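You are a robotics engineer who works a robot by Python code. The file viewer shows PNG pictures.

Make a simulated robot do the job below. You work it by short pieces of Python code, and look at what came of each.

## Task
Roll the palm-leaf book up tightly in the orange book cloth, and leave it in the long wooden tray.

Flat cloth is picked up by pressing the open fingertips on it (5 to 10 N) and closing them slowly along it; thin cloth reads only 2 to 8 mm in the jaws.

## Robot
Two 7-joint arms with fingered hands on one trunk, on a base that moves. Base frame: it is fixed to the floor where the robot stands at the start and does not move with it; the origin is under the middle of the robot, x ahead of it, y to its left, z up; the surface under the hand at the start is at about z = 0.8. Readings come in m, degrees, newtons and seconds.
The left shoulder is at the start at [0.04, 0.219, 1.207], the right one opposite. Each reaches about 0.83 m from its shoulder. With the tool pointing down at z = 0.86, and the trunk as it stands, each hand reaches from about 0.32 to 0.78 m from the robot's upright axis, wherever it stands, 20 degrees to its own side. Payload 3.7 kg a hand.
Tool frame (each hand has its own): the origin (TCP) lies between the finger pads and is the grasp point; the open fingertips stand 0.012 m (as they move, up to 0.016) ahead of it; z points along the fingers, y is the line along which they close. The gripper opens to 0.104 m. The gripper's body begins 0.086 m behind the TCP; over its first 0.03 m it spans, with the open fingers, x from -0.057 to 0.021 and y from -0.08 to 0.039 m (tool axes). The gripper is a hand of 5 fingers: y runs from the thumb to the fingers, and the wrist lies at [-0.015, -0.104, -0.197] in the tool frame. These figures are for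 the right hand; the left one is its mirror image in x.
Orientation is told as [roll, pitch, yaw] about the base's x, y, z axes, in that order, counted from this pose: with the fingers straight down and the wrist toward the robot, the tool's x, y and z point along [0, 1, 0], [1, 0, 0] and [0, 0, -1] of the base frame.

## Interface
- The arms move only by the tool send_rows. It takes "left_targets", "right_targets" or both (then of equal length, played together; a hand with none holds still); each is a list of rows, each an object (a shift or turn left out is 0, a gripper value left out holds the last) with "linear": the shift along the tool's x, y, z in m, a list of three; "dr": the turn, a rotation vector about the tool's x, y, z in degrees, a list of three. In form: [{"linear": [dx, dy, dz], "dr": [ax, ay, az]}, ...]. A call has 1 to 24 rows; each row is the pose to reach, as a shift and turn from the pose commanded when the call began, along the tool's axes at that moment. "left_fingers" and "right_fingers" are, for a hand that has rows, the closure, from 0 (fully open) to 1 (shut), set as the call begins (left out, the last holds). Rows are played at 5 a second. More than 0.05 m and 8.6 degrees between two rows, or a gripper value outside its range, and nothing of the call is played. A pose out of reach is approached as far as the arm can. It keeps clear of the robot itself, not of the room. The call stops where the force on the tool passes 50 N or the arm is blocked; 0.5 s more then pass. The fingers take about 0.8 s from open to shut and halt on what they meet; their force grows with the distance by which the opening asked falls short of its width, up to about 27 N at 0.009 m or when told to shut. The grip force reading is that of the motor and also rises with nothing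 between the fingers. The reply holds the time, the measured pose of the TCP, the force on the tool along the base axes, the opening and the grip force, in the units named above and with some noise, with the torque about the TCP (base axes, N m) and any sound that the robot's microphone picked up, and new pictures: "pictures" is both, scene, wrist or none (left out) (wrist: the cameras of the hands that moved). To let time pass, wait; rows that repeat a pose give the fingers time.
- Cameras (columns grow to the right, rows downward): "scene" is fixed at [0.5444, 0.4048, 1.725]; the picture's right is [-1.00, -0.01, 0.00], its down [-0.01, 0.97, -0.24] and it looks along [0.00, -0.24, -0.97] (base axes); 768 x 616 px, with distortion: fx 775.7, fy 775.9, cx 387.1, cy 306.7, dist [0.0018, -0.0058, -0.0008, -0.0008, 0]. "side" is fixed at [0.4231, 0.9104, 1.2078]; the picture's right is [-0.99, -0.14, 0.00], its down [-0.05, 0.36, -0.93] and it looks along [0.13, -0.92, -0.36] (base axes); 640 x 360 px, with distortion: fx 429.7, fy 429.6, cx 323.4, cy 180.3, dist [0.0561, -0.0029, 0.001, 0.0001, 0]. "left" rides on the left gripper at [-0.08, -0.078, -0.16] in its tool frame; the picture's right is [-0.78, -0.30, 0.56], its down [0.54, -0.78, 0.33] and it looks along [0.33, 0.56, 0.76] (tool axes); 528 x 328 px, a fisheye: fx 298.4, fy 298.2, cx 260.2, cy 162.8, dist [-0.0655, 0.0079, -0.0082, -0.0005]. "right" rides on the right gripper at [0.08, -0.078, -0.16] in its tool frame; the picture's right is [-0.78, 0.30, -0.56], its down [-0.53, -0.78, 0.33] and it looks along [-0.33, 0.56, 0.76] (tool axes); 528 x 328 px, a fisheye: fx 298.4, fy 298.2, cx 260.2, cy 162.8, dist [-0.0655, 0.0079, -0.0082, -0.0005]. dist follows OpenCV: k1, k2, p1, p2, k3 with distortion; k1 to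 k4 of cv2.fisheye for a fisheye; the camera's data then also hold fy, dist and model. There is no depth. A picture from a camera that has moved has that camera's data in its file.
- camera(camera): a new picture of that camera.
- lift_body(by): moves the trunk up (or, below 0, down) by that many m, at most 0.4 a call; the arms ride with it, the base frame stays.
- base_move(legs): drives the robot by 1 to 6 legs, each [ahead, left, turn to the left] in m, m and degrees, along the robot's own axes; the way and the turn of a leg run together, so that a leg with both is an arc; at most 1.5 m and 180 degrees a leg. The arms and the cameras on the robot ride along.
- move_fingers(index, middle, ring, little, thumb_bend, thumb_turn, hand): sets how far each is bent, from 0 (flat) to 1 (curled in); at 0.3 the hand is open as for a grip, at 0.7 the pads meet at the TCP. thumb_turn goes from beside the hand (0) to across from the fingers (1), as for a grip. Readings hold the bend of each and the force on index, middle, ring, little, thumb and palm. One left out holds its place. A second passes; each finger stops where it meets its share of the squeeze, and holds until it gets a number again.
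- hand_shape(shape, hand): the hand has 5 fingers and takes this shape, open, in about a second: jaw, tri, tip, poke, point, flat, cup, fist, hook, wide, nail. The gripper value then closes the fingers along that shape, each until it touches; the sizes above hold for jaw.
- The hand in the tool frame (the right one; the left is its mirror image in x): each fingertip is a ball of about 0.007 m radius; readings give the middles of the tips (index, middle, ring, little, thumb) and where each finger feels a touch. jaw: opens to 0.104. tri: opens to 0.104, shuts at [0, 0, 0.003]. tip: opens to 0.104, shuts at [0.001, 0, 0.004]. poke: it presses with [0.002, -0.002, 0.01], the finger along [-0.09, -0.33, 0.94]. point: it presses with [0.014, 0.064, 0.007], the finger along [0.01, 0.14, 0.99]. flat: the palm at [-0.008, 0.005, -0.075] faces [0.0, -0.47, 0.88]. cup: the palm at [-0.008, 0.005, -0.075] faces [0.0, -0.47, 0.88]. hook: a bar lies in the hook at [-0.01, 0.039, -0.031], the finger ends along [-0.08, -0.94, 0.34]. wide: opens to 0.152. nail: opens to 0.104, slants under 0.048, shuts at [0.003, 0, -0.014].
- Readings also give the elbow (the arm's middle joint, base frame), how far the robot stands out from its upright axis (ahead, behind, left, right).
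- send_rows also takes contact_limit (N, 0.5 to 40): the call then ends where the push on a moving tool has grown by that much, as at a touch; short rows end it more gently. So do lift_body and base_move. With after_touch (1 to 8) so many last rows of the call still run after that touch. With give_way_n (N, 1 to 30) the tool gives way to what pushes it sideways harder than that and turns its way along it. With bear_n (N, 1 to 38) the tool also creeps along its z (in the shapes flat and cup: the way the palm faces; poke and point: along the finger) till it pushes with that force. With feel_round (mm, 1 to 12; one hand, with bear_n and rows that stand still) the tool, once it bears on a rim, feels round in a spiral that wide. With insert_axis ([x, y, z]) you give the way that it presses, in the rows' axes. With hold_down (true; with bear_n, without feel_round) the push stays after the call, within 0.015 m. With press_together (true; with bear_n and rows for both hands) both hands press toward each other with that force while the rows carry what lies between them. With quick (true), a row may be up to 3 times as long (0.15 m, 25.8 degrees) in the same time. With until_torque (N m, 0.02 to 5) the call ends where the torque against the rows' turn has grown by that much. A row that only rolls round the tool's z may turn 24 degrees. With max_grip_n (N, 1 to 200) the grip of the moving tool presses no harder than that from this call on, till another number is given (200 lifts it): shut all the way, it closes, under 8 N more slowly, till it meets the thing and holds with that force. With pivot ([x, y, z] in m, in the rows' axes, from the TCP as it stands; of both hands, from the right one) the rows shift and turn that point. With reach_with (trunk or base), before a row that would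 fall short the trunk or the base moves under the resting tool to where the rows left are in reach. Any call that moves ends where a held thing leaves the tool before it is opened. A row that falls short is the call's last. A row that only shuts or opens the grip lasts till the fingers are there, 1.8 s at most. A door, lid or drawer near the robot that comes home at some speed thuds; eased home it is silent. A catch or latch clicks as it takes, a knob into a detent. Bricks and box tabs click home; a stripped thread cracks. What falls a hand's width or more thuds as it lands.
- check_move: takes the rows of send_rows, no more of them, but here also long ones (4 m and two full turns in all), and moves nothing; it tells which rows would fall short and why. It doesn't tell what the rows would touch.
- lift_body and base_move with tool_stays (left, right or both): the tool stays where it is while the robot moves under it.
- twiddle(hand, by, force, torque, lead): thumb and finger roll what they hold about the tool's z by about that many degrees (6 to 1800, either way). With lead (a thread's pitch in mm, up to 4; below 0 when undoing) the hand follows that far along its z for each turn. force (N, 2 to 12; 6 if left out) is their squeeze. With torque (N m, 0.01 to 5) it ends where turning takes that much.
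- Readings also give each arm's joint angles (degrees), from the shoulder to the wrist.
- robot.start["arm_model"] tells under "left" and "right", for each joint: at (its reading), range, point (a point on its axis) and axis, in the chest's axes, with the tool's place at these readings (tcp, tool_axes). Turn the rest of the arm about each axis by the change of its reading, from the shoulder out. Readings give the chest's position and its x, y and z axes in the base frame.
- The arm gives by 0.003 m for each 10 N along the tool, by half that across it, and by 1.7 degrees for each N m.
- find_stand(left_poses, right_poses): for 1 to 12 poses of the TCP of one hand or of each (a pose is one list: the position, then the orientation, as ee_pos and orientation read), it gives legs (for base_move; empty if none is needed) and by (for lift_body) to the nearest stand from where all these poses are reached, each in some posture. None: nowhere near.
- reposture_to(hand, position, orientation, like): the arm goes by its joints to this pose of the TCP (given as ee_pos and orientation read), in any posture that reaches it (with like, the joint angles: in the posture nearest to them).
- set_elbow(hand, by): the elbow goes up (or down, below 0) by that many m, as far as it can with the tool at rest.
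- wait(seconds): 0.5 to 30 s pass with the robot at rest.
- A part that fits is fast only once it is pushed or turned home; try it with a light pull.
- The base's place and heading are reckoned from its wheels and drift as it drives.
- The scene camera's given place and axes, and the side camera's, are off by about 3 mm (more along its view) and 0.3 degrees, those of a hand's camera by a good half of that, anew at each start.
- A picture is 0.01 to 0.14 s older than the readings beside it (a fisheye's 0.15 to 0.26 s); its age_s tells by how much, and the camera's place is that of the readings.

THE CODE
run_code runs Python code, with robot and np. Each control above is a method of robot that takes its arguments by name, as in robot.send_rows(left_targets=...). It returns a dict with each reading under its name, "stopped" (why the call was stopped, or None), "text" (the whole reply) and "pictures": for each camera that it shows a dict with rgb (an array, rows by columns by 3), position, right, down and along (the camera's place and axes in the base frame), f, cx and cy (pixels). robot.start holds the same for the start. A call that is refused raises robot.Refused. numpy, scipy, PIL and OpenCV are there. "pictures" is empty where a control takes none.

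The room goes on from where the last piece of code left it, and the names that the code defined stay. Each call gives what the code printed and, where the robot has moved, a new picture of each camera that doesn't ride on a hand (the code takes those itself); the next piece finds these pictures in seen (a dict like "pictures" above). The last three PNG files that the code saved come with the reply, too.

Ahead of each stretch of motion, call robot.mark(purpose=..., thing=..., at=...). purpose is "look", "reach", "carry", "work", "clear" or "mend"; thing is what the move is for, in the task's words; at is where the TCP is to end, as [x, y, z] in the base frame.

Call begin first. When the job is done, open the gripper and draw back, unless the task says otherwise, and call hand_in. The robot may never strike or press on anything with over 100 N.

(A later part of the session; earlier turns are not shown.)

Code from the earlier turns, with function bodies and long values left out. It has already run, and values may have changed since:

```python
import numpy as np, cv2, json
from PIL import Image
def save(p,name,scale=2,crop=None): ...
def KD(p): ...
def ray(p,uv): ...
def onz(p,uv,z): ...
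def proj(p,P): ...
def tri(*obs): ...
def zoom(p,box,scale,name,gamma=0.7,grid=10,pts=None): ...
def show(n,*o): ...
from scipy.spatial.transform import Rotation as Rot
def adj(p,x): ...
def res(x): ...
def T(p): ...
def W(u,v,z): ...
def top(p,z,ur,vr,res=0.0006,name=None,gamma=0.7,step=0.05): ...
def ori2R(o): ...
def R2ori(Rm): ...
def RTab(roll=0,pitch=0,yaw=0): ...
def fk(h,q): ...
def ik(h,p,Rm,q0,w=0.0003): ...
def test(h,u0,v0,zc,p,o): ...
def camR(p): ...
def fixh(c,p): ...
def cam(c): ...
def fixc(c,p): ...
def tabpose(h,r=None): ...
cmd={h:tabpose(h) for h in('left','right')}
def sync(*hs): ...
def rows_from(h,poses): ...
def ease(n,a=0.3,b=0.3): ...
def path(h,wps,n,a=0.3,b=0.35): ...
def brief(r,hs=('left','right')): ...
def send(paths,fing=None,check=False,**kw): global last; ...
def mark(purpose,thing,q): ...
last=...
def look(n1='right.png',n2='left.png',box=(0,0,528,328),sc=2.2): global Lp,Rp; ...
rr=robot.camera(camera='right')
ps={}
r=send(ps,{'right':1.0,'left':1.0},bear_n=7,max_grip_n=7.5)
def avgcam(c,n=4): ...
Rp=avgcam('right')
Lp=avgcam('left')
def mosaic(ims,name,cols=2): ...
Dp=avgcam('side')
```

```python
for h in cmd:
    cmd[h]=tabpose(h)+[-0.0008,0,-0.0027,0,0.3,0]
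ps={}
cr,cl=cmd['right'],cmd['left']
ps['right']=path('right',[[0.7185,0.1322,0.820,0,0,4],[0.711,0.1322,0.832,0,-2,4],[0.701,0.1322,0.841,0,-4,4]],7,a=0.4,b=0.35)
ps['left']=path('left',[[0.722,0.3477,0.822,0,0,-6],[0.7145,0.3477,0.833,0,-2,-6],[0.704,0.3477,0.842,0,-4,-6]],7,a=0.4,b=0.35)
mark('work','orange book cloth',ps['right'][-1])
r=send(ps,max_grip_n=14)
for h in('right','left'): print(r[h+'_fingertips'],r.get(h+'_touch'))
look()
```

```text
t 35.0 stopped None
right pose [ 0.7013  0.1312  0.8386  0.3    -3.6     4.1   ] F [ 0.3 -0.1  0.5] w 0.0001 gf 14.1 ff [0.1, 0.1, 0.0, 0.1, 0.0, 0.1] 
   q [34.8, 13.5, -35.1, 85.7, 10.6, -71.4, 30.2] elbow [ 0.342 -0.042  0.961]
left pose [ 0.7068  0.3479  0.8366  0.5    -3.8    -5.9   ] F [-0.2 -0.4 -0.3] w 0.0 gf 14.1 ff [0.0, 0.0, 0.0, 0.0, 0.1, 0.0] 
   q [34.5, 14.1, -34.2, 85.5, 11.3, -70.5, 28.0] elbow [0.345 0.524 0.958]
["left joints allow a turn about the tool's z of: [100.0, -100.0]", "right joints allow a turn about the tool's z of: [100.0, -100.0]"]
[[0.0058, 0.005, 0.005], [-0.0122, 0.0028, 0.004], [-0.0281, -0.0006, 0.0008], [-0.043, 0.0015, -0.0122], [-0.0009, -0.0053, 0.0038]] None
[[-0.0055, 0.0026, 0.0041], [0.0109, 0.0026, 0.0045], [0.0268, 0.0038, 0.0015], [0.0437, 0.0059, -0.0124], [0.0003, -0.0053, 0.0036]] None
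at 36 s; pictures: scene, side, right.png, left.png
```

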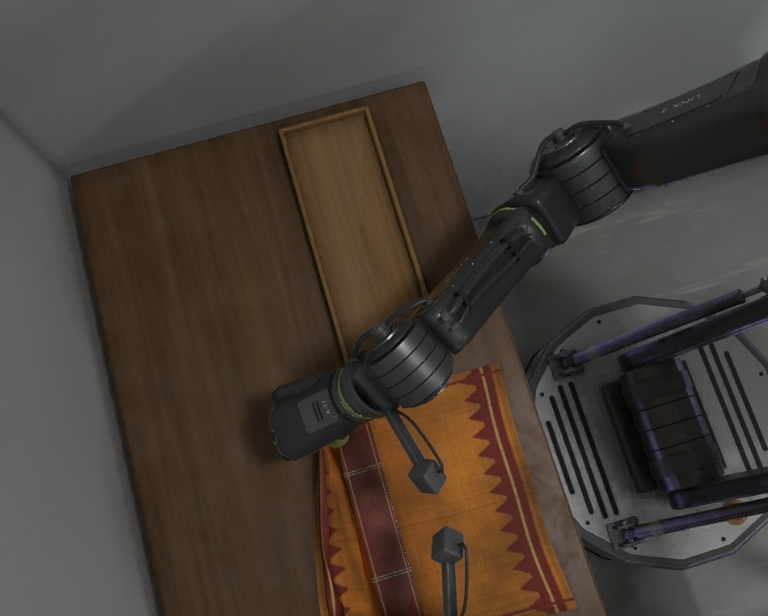

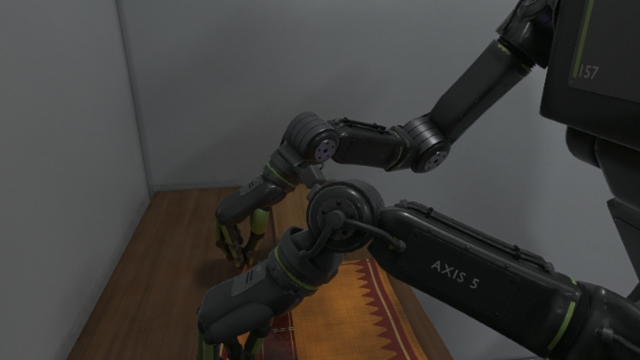

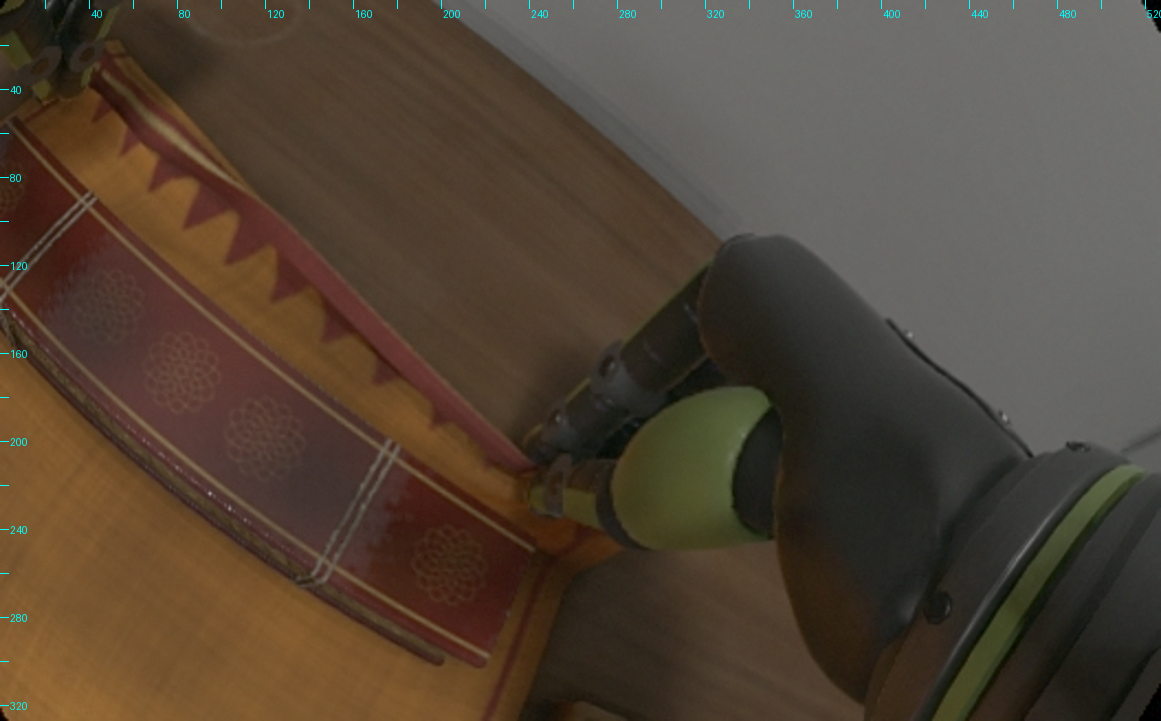

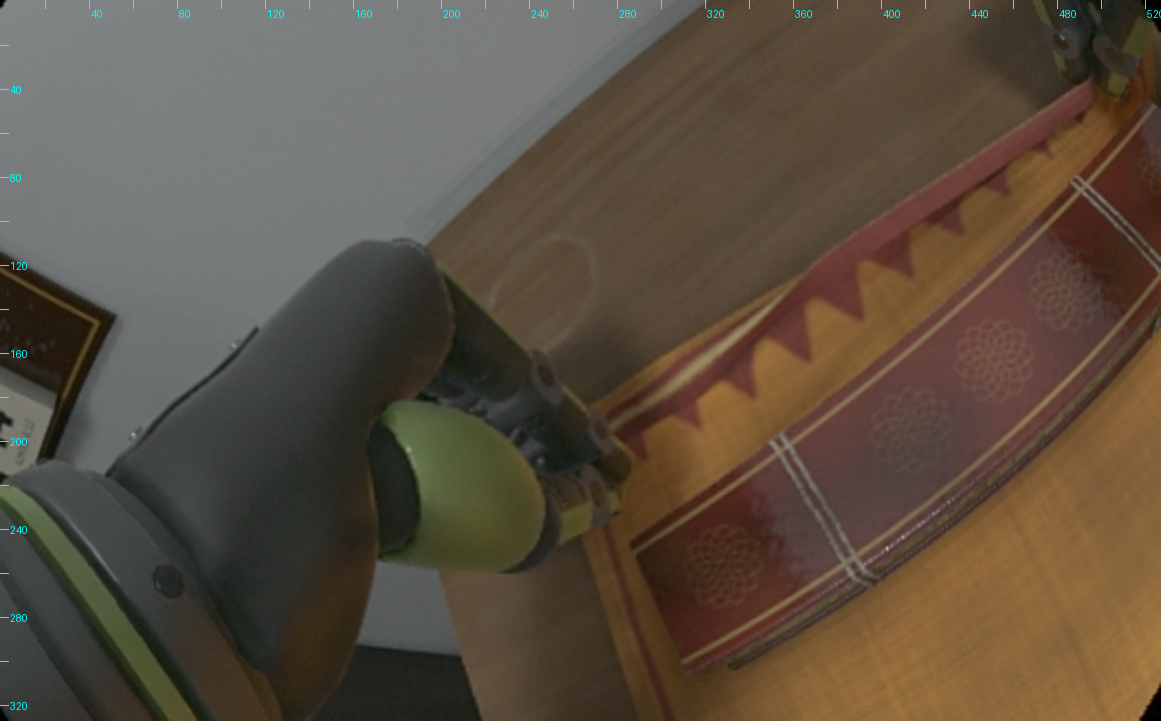

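```python
Rp=avgcam('right');Lp=avgcam('left');Sp=avgcam('scene')
zoom(Rp,(0,0,170,150),7,'a.png',0.55)
zoom(Lp,(250,90,420,260),6.5,'b.png',0.55)
mosaic([top(p,0.803,(0.66,0.79),(0.2,0.41),0.0003,None,step=0.02,gamma=0.55) for p in (Rp,Lp,Sp)],'c.png')
```

```text
at 43 s; pictures: a.png, b.png, c.png
```

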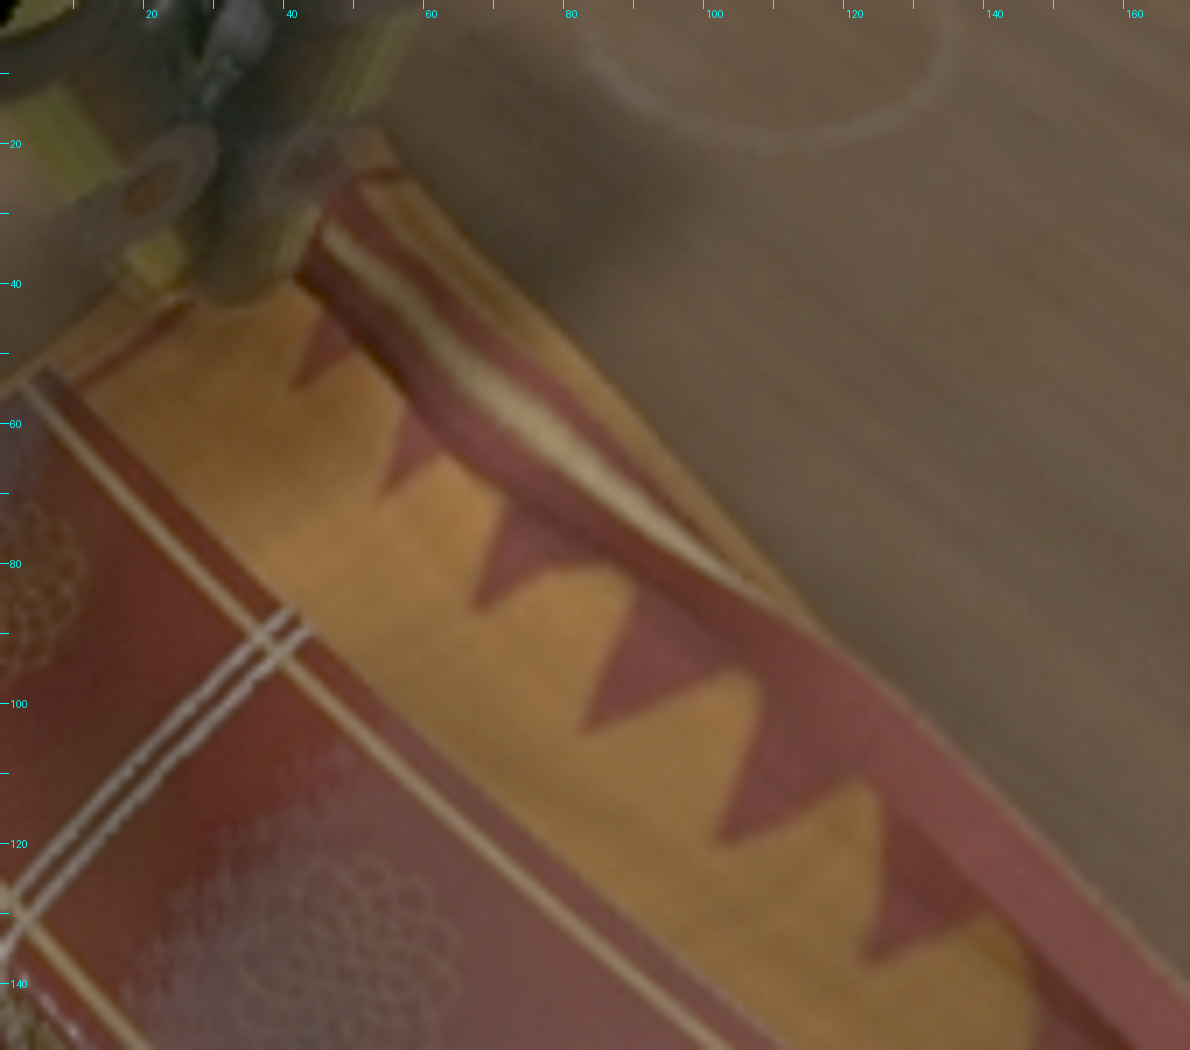

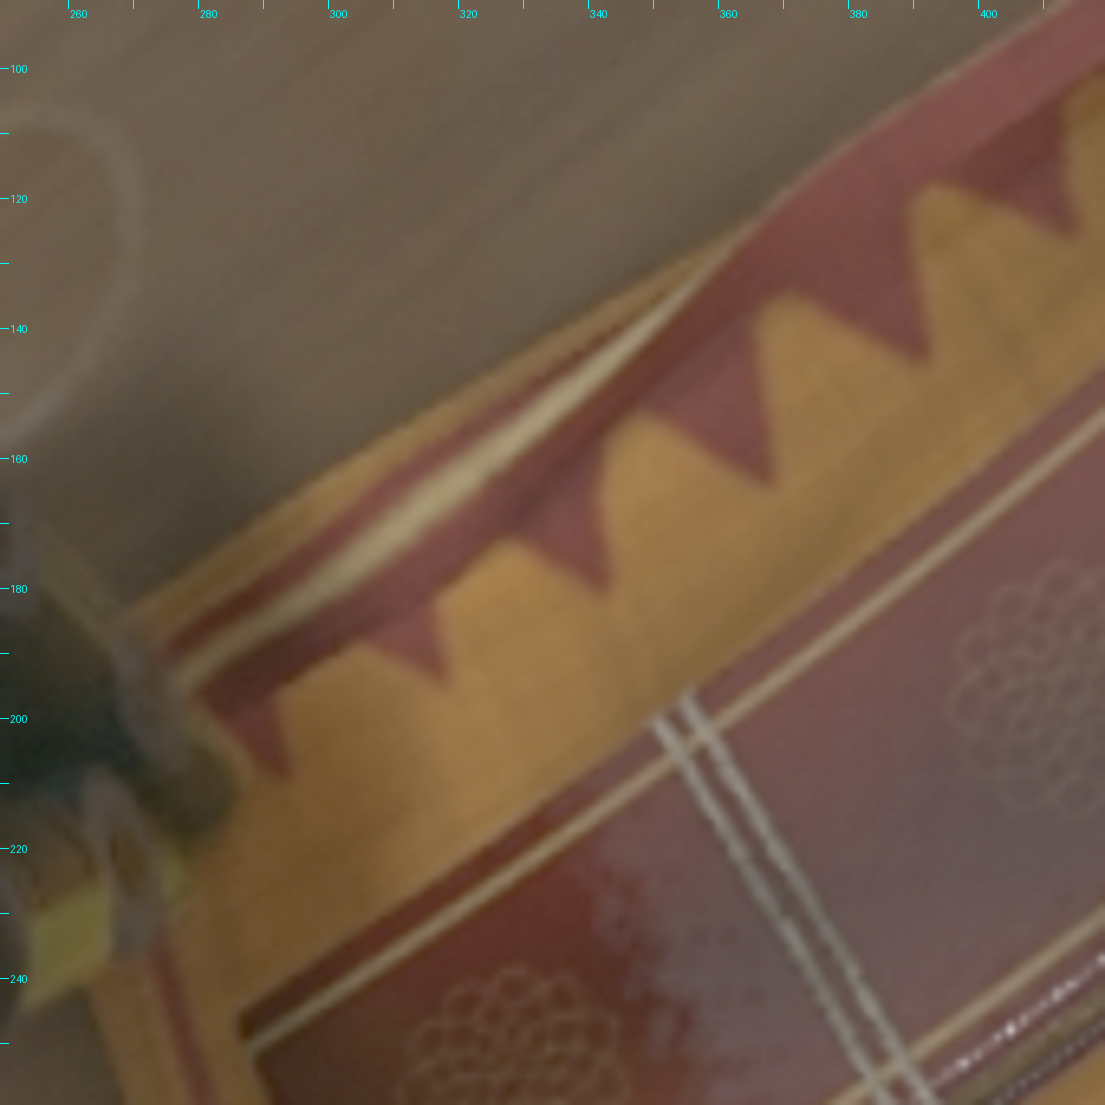

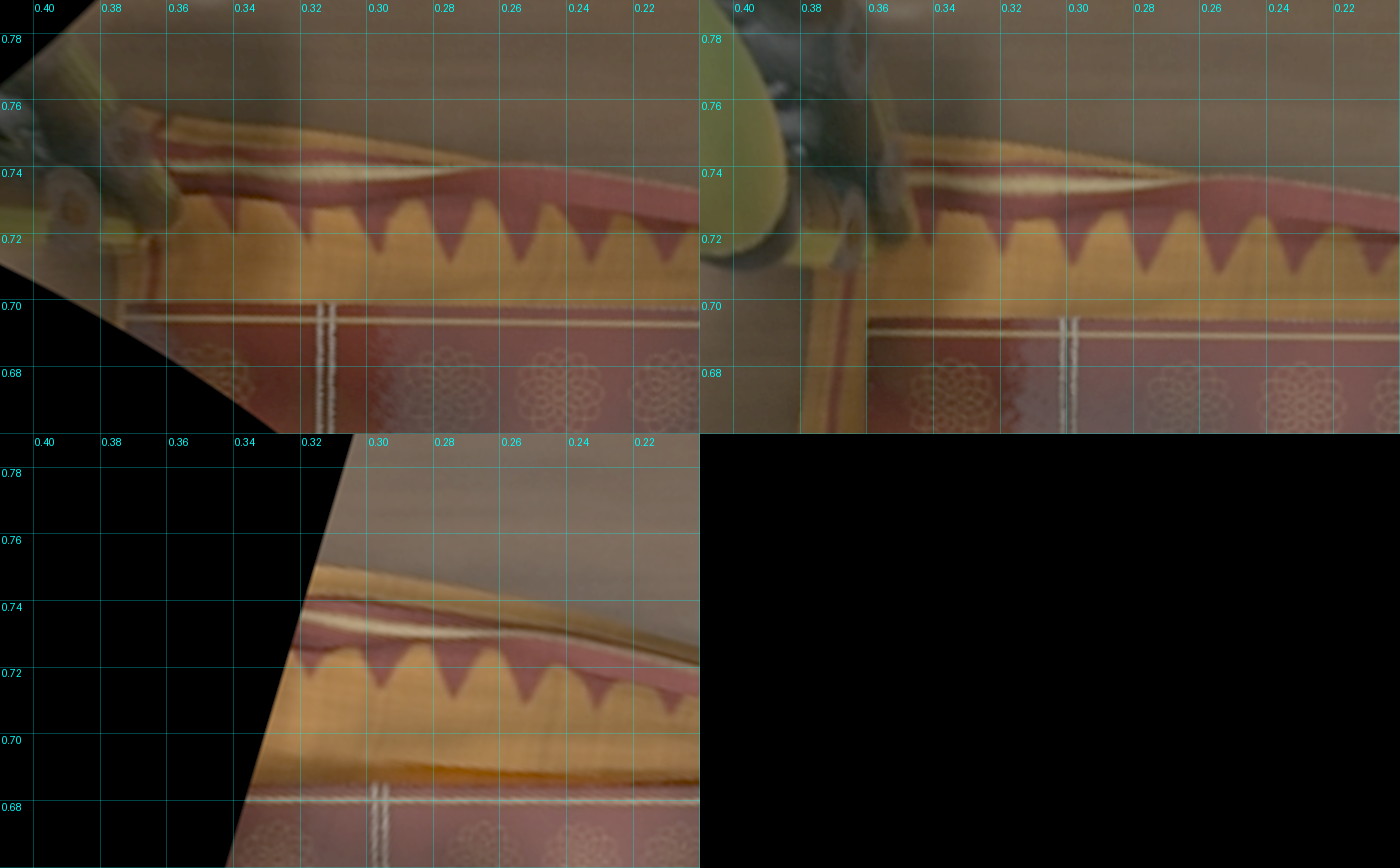

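```python
sync('left')
HL=np.array([0.7295,0.307,0.838,-3,1,-14])
c=cmd['left']
pl=path('left',[c+[0.009,-0.004,0.008,0,1,-1],[0.727,0.318,0.846,-2.4,0.5,-12],HL],6,a=0.15,b=0.4)
print(np.round(pl,3));send({'left':pl},check=True)
mark('mend','orange book cloth',HL+[0,0,-0.026,0,0,0])
L0=Lp
r=send({'left':pl},{'left':0.88})
look()
```

```text
[[  0.712   0.346   0.842   0.5    -3.295  -6.358]
 [  0.72    0.338   0.845   0.014  -1.825  -8.113]
 [  0.724   0.327   0.846  -1.41   -0.367 -10.245]
 [  0.728   0.316   0.846  -2.544   0.63  -12.4  ]
 [  0.729   0.309   0.84   -2.933   0.96  -13.689]
 [  0.73    0.307   0.838  -3.      1.    -14.   ]]
left max step 0.011883438843630793 2.9498551709399883
every row is in reach
left fingertips at the last pose, as now bent (base frame): [[0.604, 0.504, 0.836], [0.605, 0.522, 0.835], [0.604, 0.538, 0.837], [0.605, 0.555, 0.849], [0.602, 0.513, 0.839]]
t 46.9 stopped None
left pose [  0.7264   0.3068   0.84    -3.6      1.4    -14.2   ] F [ 0.5  0.8 -0.5] w 0.0128 gf 0.0 ff [0.1, 0.1, 0.1, 0.0, 0.0, 0.0] 
   q [42.6, 8.9, -34.4, 71.8, 22.5, -68.7, 17.5] elbow [0.377 0.494 0.986]
["left joints allow a turn about the tool's z of: [70.0, -90.0]"]
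at 47 s; pictures: scene, side, right.png, left.png
```

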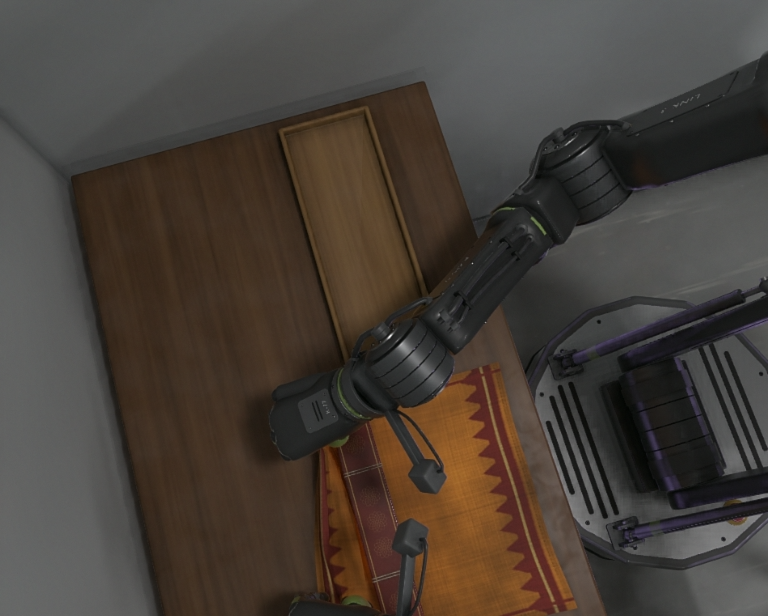

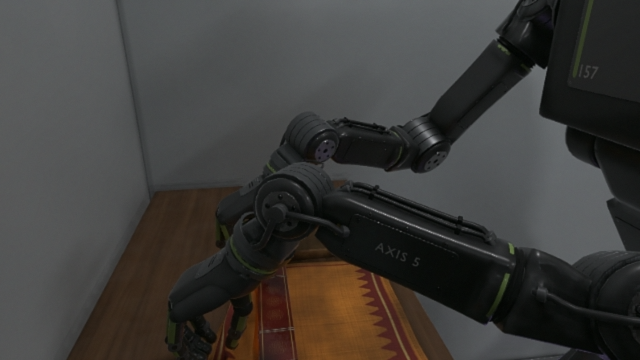

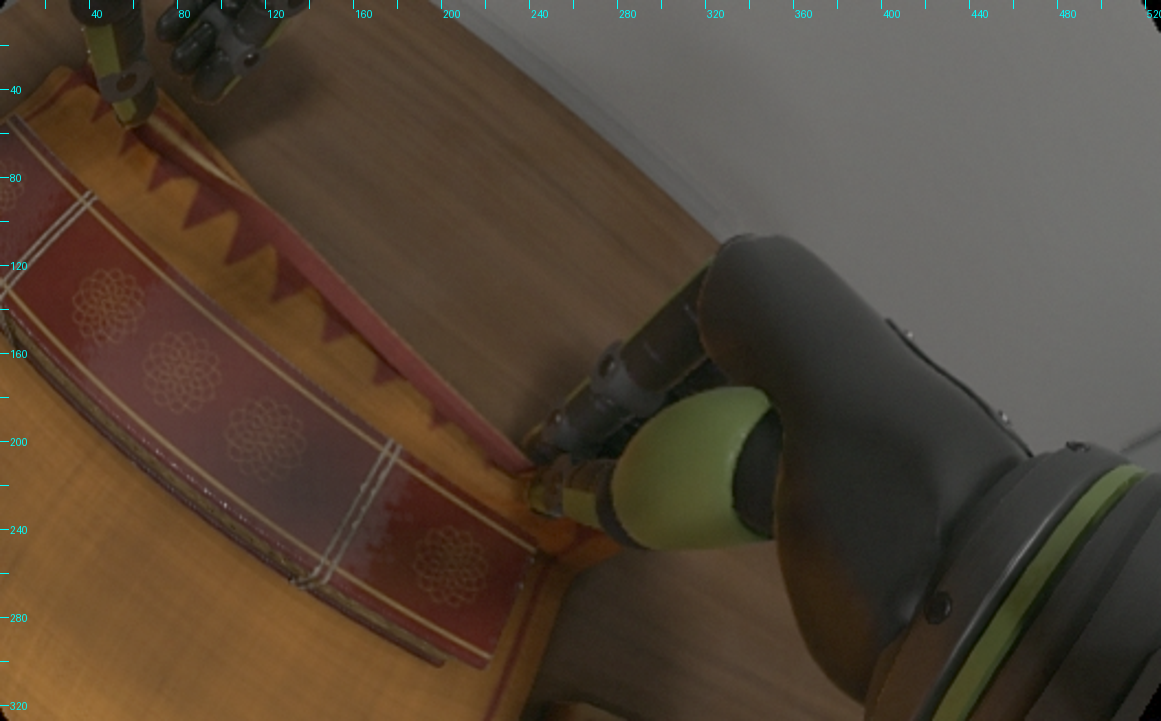

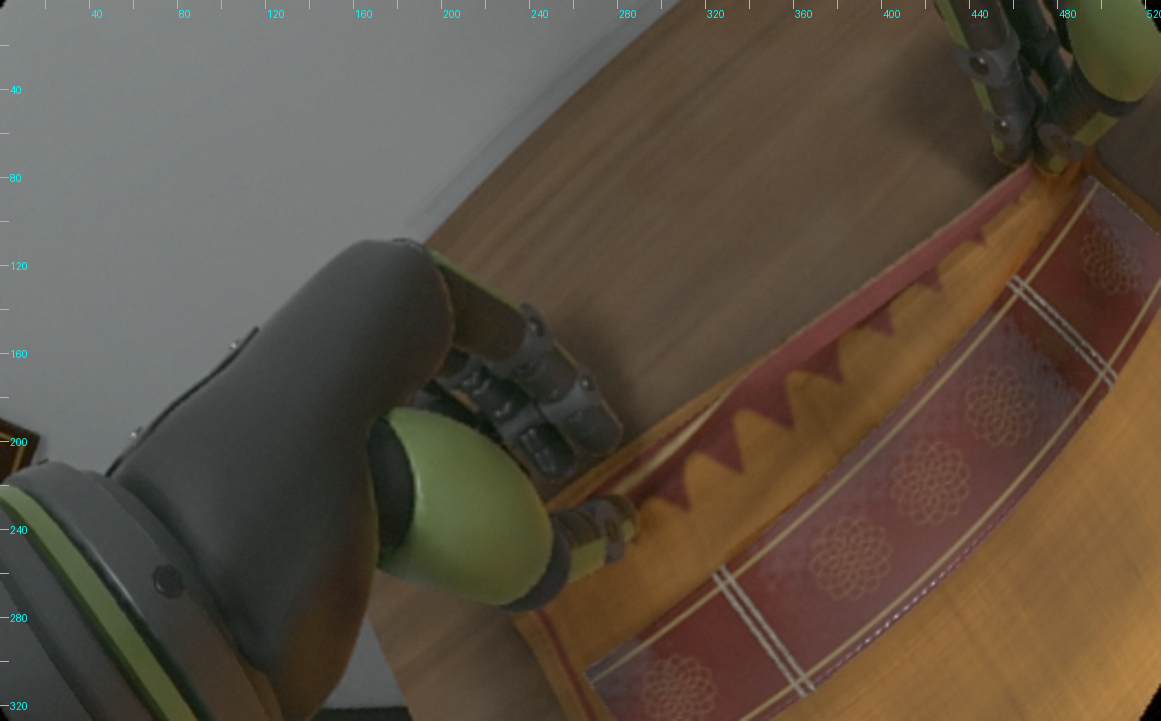

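```python
sync('left')
PLf=np.array([0.7285,0.3045,0.8165,-3,1,-14])
mark('mend','orange book cloth',PLf)
r=send({'left':path('left',[[0.728,0.3052,0.828,-3.2,1,-14],PLf],5,a=0.3,b=0.5)},{'left':0.79})
r=send({'left':[PLf]*3},bear_n=6)
print(r['left_fingertips'],r.get('left_touch'),r['left_torque'])
Rp=avgcam('right',2);Lp=avgcam('left',2);Dp=avgcam('side',2)
mosaic([zoom(Rp,(20,20,140,120),5.5,None,0.55),zoom(Lp,(240,160,360,260),5.5,None,0.55),zoom(Dp,(170,260,290,360),5.5,None,0.55)],'a.png')
```

```text
t 48.0 stopped None
left pose [  0.7299   0.3053   0.816   -2.8      0.7    -14.1   ] F [-0.1 -0.3 -0.8] w 0.0218 gf 0.1 ff [0.0, 0.0, 0.0, 0.0, 0.1, 0.1] 
   q [41.5, 7.9, -35.2, 68.6, 20.5, -64.5, 17.7] elbow [0.374 0.489 0.982]
["left joints allow a turn about the tool's z of: [60.0, -80.0]"]
t 48.9 stopped None
left pose [  0.7295   0.3037   0.8123  -2.8      0.3    -13.9   ] F [ 0.8 -0.2  5.4] w 0.022 gf 0.1 ff [0.0, 0.0, 0.0, 0.1, 0.0, 0.1] 
   q [41.3, 7.7, -35.2, 67.9, 20.2, -63.4, 17.6] elbow [0.375 0.485 0.979]
["left joints allow a turn about the tool's z of: [60.0, -80.0]"]
[[-0.0065, 0.0188, 0.0039], [0.0113, 0.0172, 0.0027], [0.0281, 0.0189, -0.0002], [0.043, 0.0194, -0.0118], [0.0001, -0.0196, 0.0029]] None [0.04, -0.08, -0.04]
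at 49 s; pictures: scene, side, a.png
```

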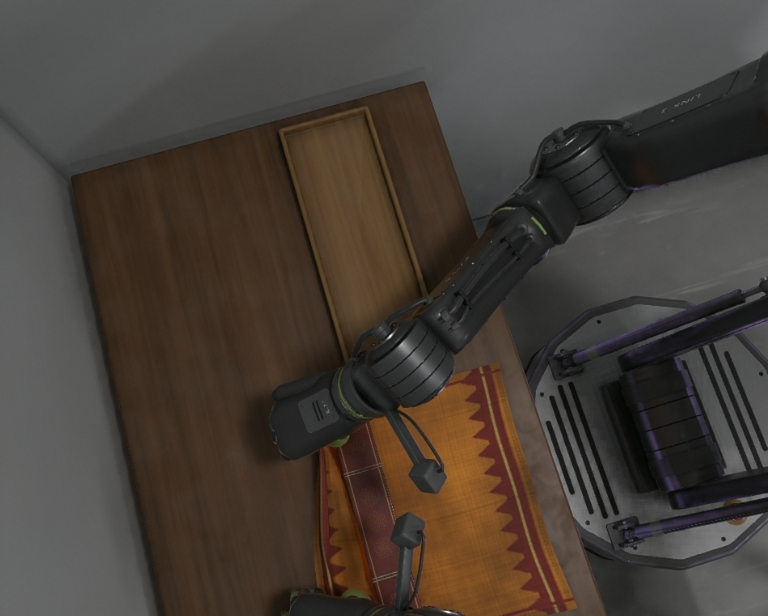

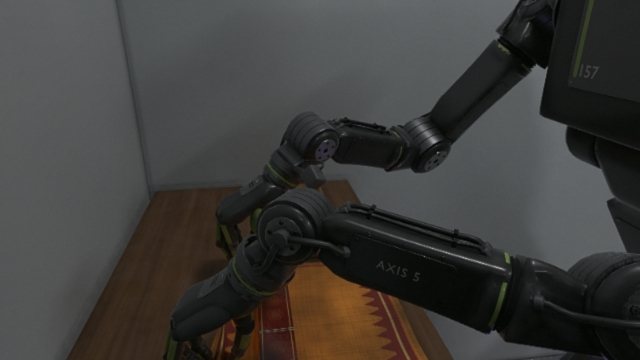

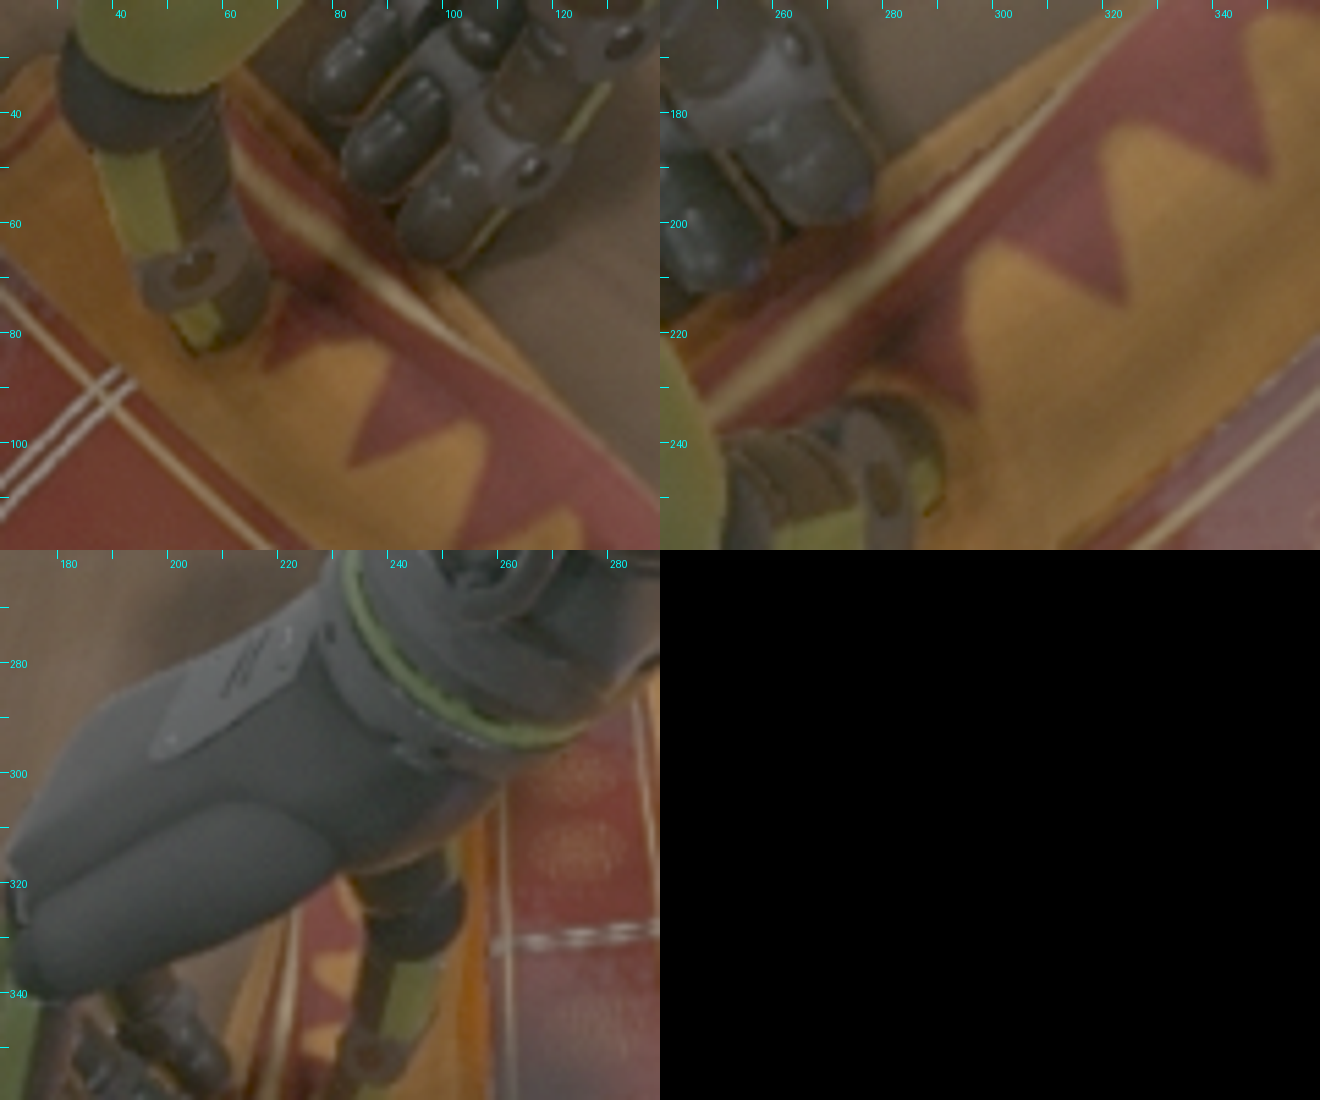

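```python
cmd['left']=tabpose('left')+[0,0,-0.0016,0,0,0]
c=cmd['left']
ps={'left':[c+[-0.003*min(1,i/4),0,0,0.5,-0.8,0] for i in range(1,6)]}
mark('work','orange book cloth',ps['left'][-1])
r=send(ps,{'left':1.0},bear_n=5,max_grip_n=7.5)
print(r['left_fingertips'],r.get('left_touch'),r['left_torque'])
Rp=avgcam('right',2);Lp=avgcam('left',2);Dp=avgcam('side',2)
mosaic([zoom(Rp,(20,20,140,120),5.5,None,0.55),zoom(Lp,(240,160,360,260),5.5,None,0.55),zoom(Dp,(170,260,290,360),5.5,None,0.55),zoom(Rp,(180,160,300,260),5.5,None,0.55)],'a.png')
```

```text
t 50.4 stopped None
left pose [  0.7275   0.3014   0.8127  -2.3     -0.4    -14.1   ] F [ 0.9 -0.1  4.5] w 0.0 gf 7.1 ff [0.0, 0.0, 0.0, 0.0, 0.0, 0.1] 
   q [40.4, 8.1, -35.5, 69.7, 19.2, -63.5, 18.3] elbow [0.373 0.492 0.975]
["left joints allow a turn about the tool's z of: [60.0, -80.0]"]
[[-0.0067, 0.0042, 0.0056], [0.0106, 0.0033, 0.0037], [0.0279, 0.0, 0.0006], [0.0431, 0.0027, -0.0122], [-0.0003, -0.0082, 0.0041]] None [-0.03, 0.0, 0.06]
at 51 s; pictures: scene, side, a.png
```

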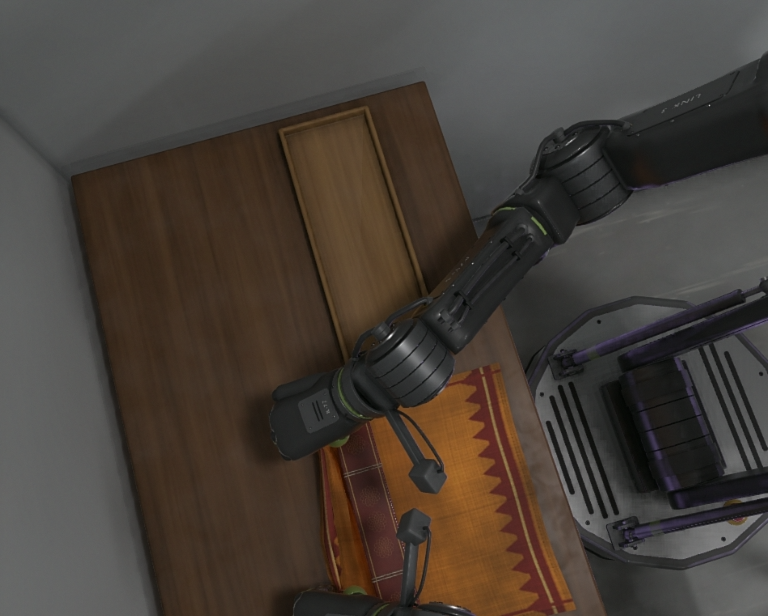

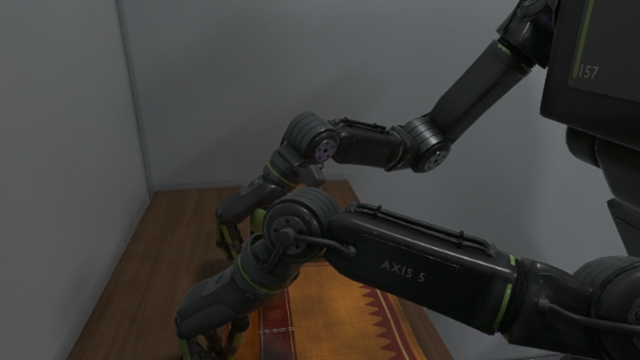

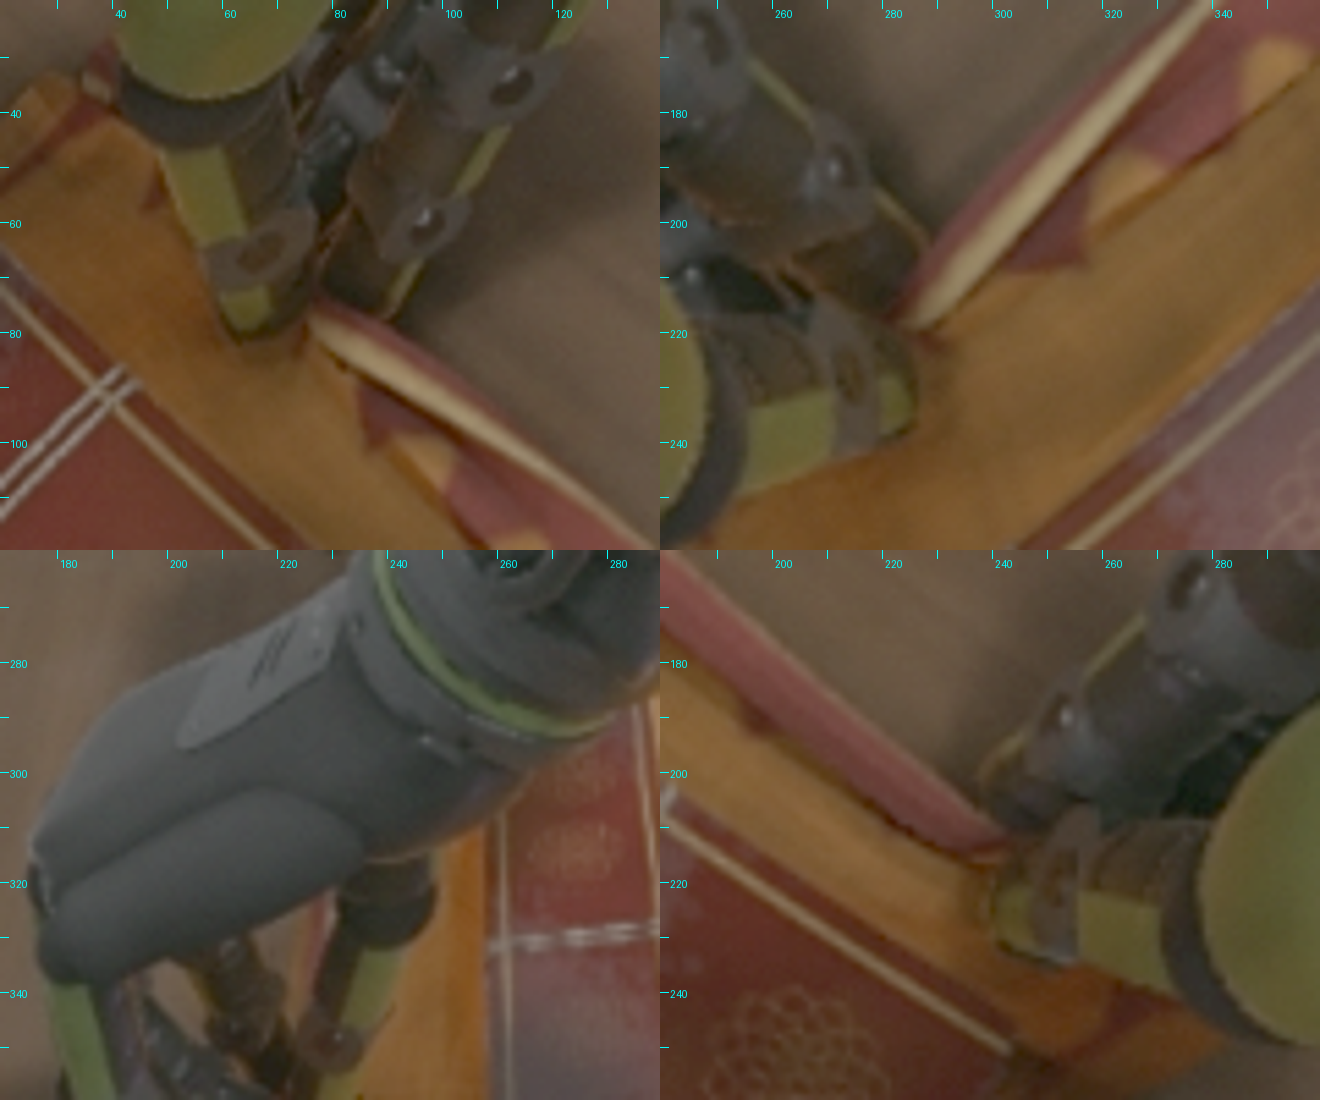

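```python
cmd['left']=tabpose('left')+[-0.0005,0,-0.0014,0,0.3,0]
pl=path('left',[[0.7245,0.302,0.821,-2.3,-0.5,-14],[0.717,0.303,0.833,-2.3,-2,-14],[0.705,0.304,0.8425,-2.3,-4,-14]],7,a=0.4,b=0.35)
mark('work','orange book cloth',pl[-1])
r=send({'left':pl},max_grip_n=10)
print(r['left_fingertips'])
look()
```

```text
t 52.4 stopped None
left pose [  0.7039   0.3084   0.841   -2.4     -4.     -13.9   ] F [ 0.  -0.9  0.8] w 0.0 gf 10.3 ff [0.1, 0.0, 0.1, 0.1, 0.0, 0.0] 
   q [36.4, 12.5, -36.0, 83.3, 17.8, -67.2, 22.6] elbow [0.351 0.515 0.963]
["left joints allow a turn about the tool's z of: [90.0, -110.0]"]
[[-0.0054, 0.0052, 0.0053], [0.0106, 0.0033, 0.0037], [0.0279, 0.0, 0.0006], [0.0424, 0.0011, -0.0117], [0.0003, -0.0072, 0.0035]]
at 53 s; pictures: scene, side, right.png, left.png
```

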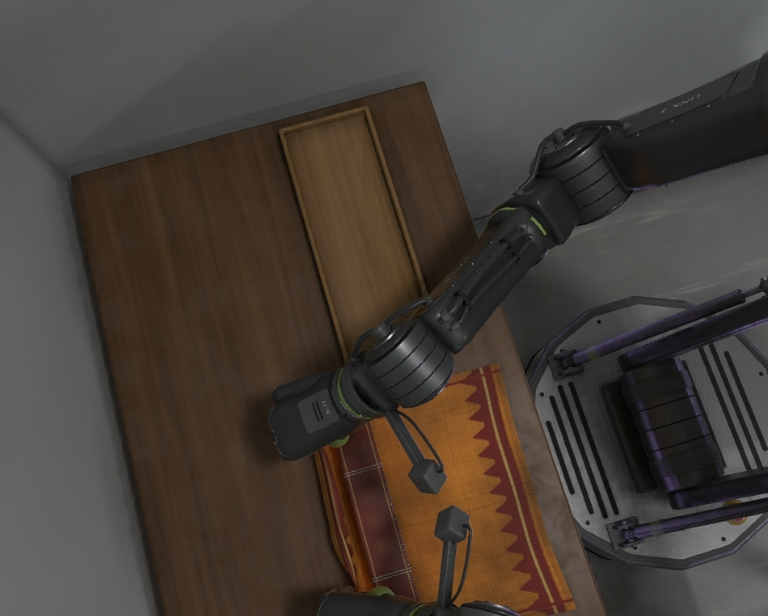

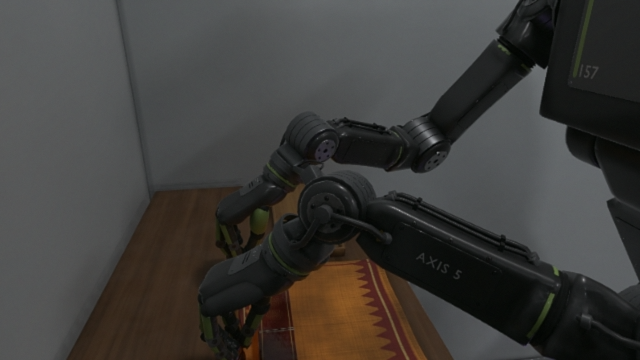

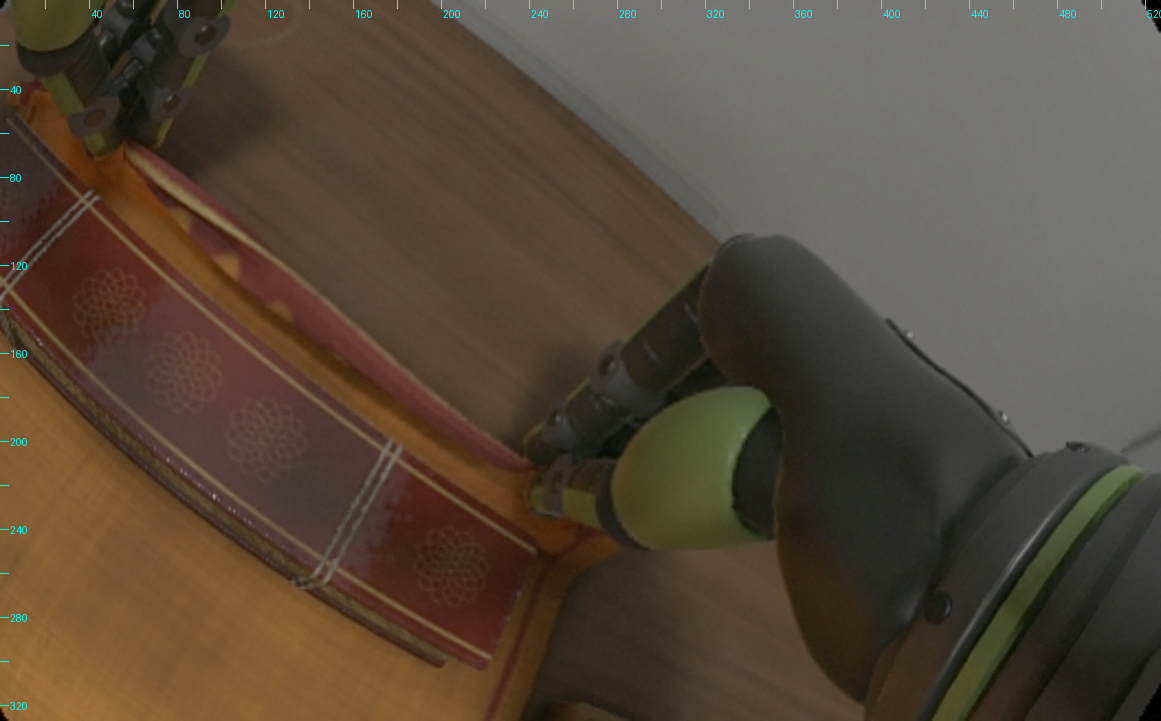

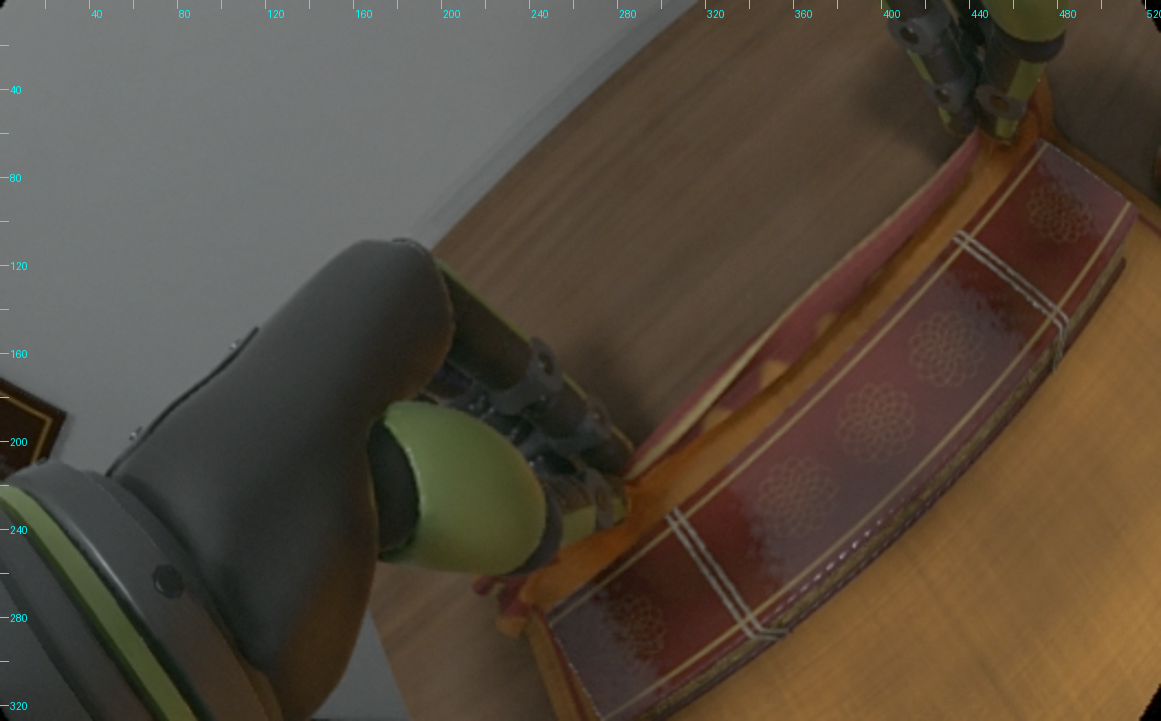

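```python
sync()
Npv={'right':np.array([0.638,0.801]),'left':np.array([0.639,0.801])}
Pb={'right':np.array([0.050,0.0437]),'left':np.array([0.051,0.0475])}
base_ori={h:ori2R(cmd[h][3:]) for h in cmd};vv={h:cmd[h][1] for h in cmd}
PT=np.array([0,-0.0005,0.005])
def pinchpose(h,Puz,dpitch,v=None):
    Rm=Rot.from_euler('y',dpitch,degrees=True).as_matrix()@base_ori[h]
    p=np.array([Puz[0],0,Puz[1]])-Rm@PT
    return np.r_[p[0],vv[h] if v is None else v,p[2],R2ori(Rm)]
def rolled(N,Pb,th):
    t=np.radians(th);return N+np.array([Pb[0]*np.cos(t)-Pb[1]*np.sin(t),Pb[0]*np.sin(t)+Pb[1]*np.cos(t)])
ps={h:path(h,[pinchpose(h,rolled(Npv[h],Pb[h],t),-2-0.38*t) for t in (0,12,24,36)],9,a=0.3,b=0.3) for h in cmd}
for h in ps: print(np.round(ps[h],4))
full={h:np.vstack([ps[h],[pinchpose(h,rolled(Npv[h],Pb[h],t),-2-0.38*t) for t in (48,60,72,82,90)]]) for h in cmd}
send(full,check=True)
mark('work','palm-leaf book in the orange book cloth',full['right'][-1])
r=send(ps)
look()
```

```text
[[  0.7026   0.3084   0.8423  -2.3864  -4.0574 -13.9005]
 [  0.6973   0.3084   0.8471  -2.2536  -4.5945 -13.9107]
 [  0.6897   0.3084   0.8538  -1.9009  -6.0059 -13.9435]
 [  0.6827   0.3084   0.86    -1.2368  -8.6501 -14.0312]
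 [  0.6753   0.3084   0.8652  -0.5002 -11.5389 -14.1564]
 [  0.6671   0.3084   0.8695   0.2107 -14.2719 -14.3168]
 [  0.6586   0.3084   0.8725   0.9258 -16.9477 -14.508 ]
 [  0.6527   0.3084   0.874    1.4165 -18.7447 -14.6592]
 [  0.6512   0.3084   0.8743   1.5422 -19.2003 -14.7   ]]
[[  0.7001   0.1316   0.8394  -0.0047  -4.0654   4.3002]
 [  0.6949   0.1316   0.8438  -0.0476  -4.6358   4.3035]
 [  0.6875   0.1316   0.8501  -0.1595  -6.1098   4.314 ]
 [  0.6811   0.1316   0.8562  -0.3682  -8.8442   4.3422]
 [  0.6742   0.1316   0.8613  -0.5964 -11.7875   4.3818]
 [  0.6665   0.1316   0.8656  -0.8176 -14.584    4.4328]
 [  0.6586   0.1316   0.8687  -1.0405 -17.3242   4.4936]
 [  0.653    0.1316   0.8703  -1.1936 -19.1664   4.5418]
 [  0.6516   0.1316   0.8706  -1.2328 -19.6338   4.5548]]
left max step 0.014967557322687649 4.677654600415064
right max step 0.01427834847308462 4.5725673676529075
every row is in reach
left fingertips at the last pose, as now bent (base frame): [[0.477, 0.465, 0.855], [0.473, 0.481, 0.856], [0.468, 0.498, 0.859], [0.459, 0.511, 0.871], [0.466, 0.471, 0.849]]
right fingertips at the last pose, as now bent (base frame): [[0.528, 0.311, 0.855], [0.533, 0.294, 0.855], [0.533, 0.277, 0.856], [0.533, 0.261, 0.868], [0.522, 0.301, 0.849]]
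t 54.8 stopped None
left pose [  0.6509   0.3069   0.875    1.8    -19.3    -14.8   ] F [-0.1  0.  -0.8] w 0.0 gf 10.3 ff [0.1, 0.1, 0.0, 0.0, 0.0, 0.1] 
   q [23.1, 18.5, -38.0, 106.8, 1.1, -63.4, 31.3] elbow [0.289 0.548 0.933]
right pose [  0.6512   0.1318   0.8714  -1.     -19.4      4.2   ] F [ 0.5  0.2 -0.5] w 0.0001 gf 14.3 ff [0.0, 0.1, 0.1, 0.1, 0.1, 0.0] 
   q [21.2, 19.0, -36.2, 107.7, -5.4, -67.0, 38.4] elbow [ 0.277 -0.07   0.931]
["left joints allow a turn about the tool's z of: [220.0, -50.0]", "right joints allow a turn about the tool's z of: [60.0, -230.0]"]
at 55 s; pictures: scene, side, right.png, left.png
```

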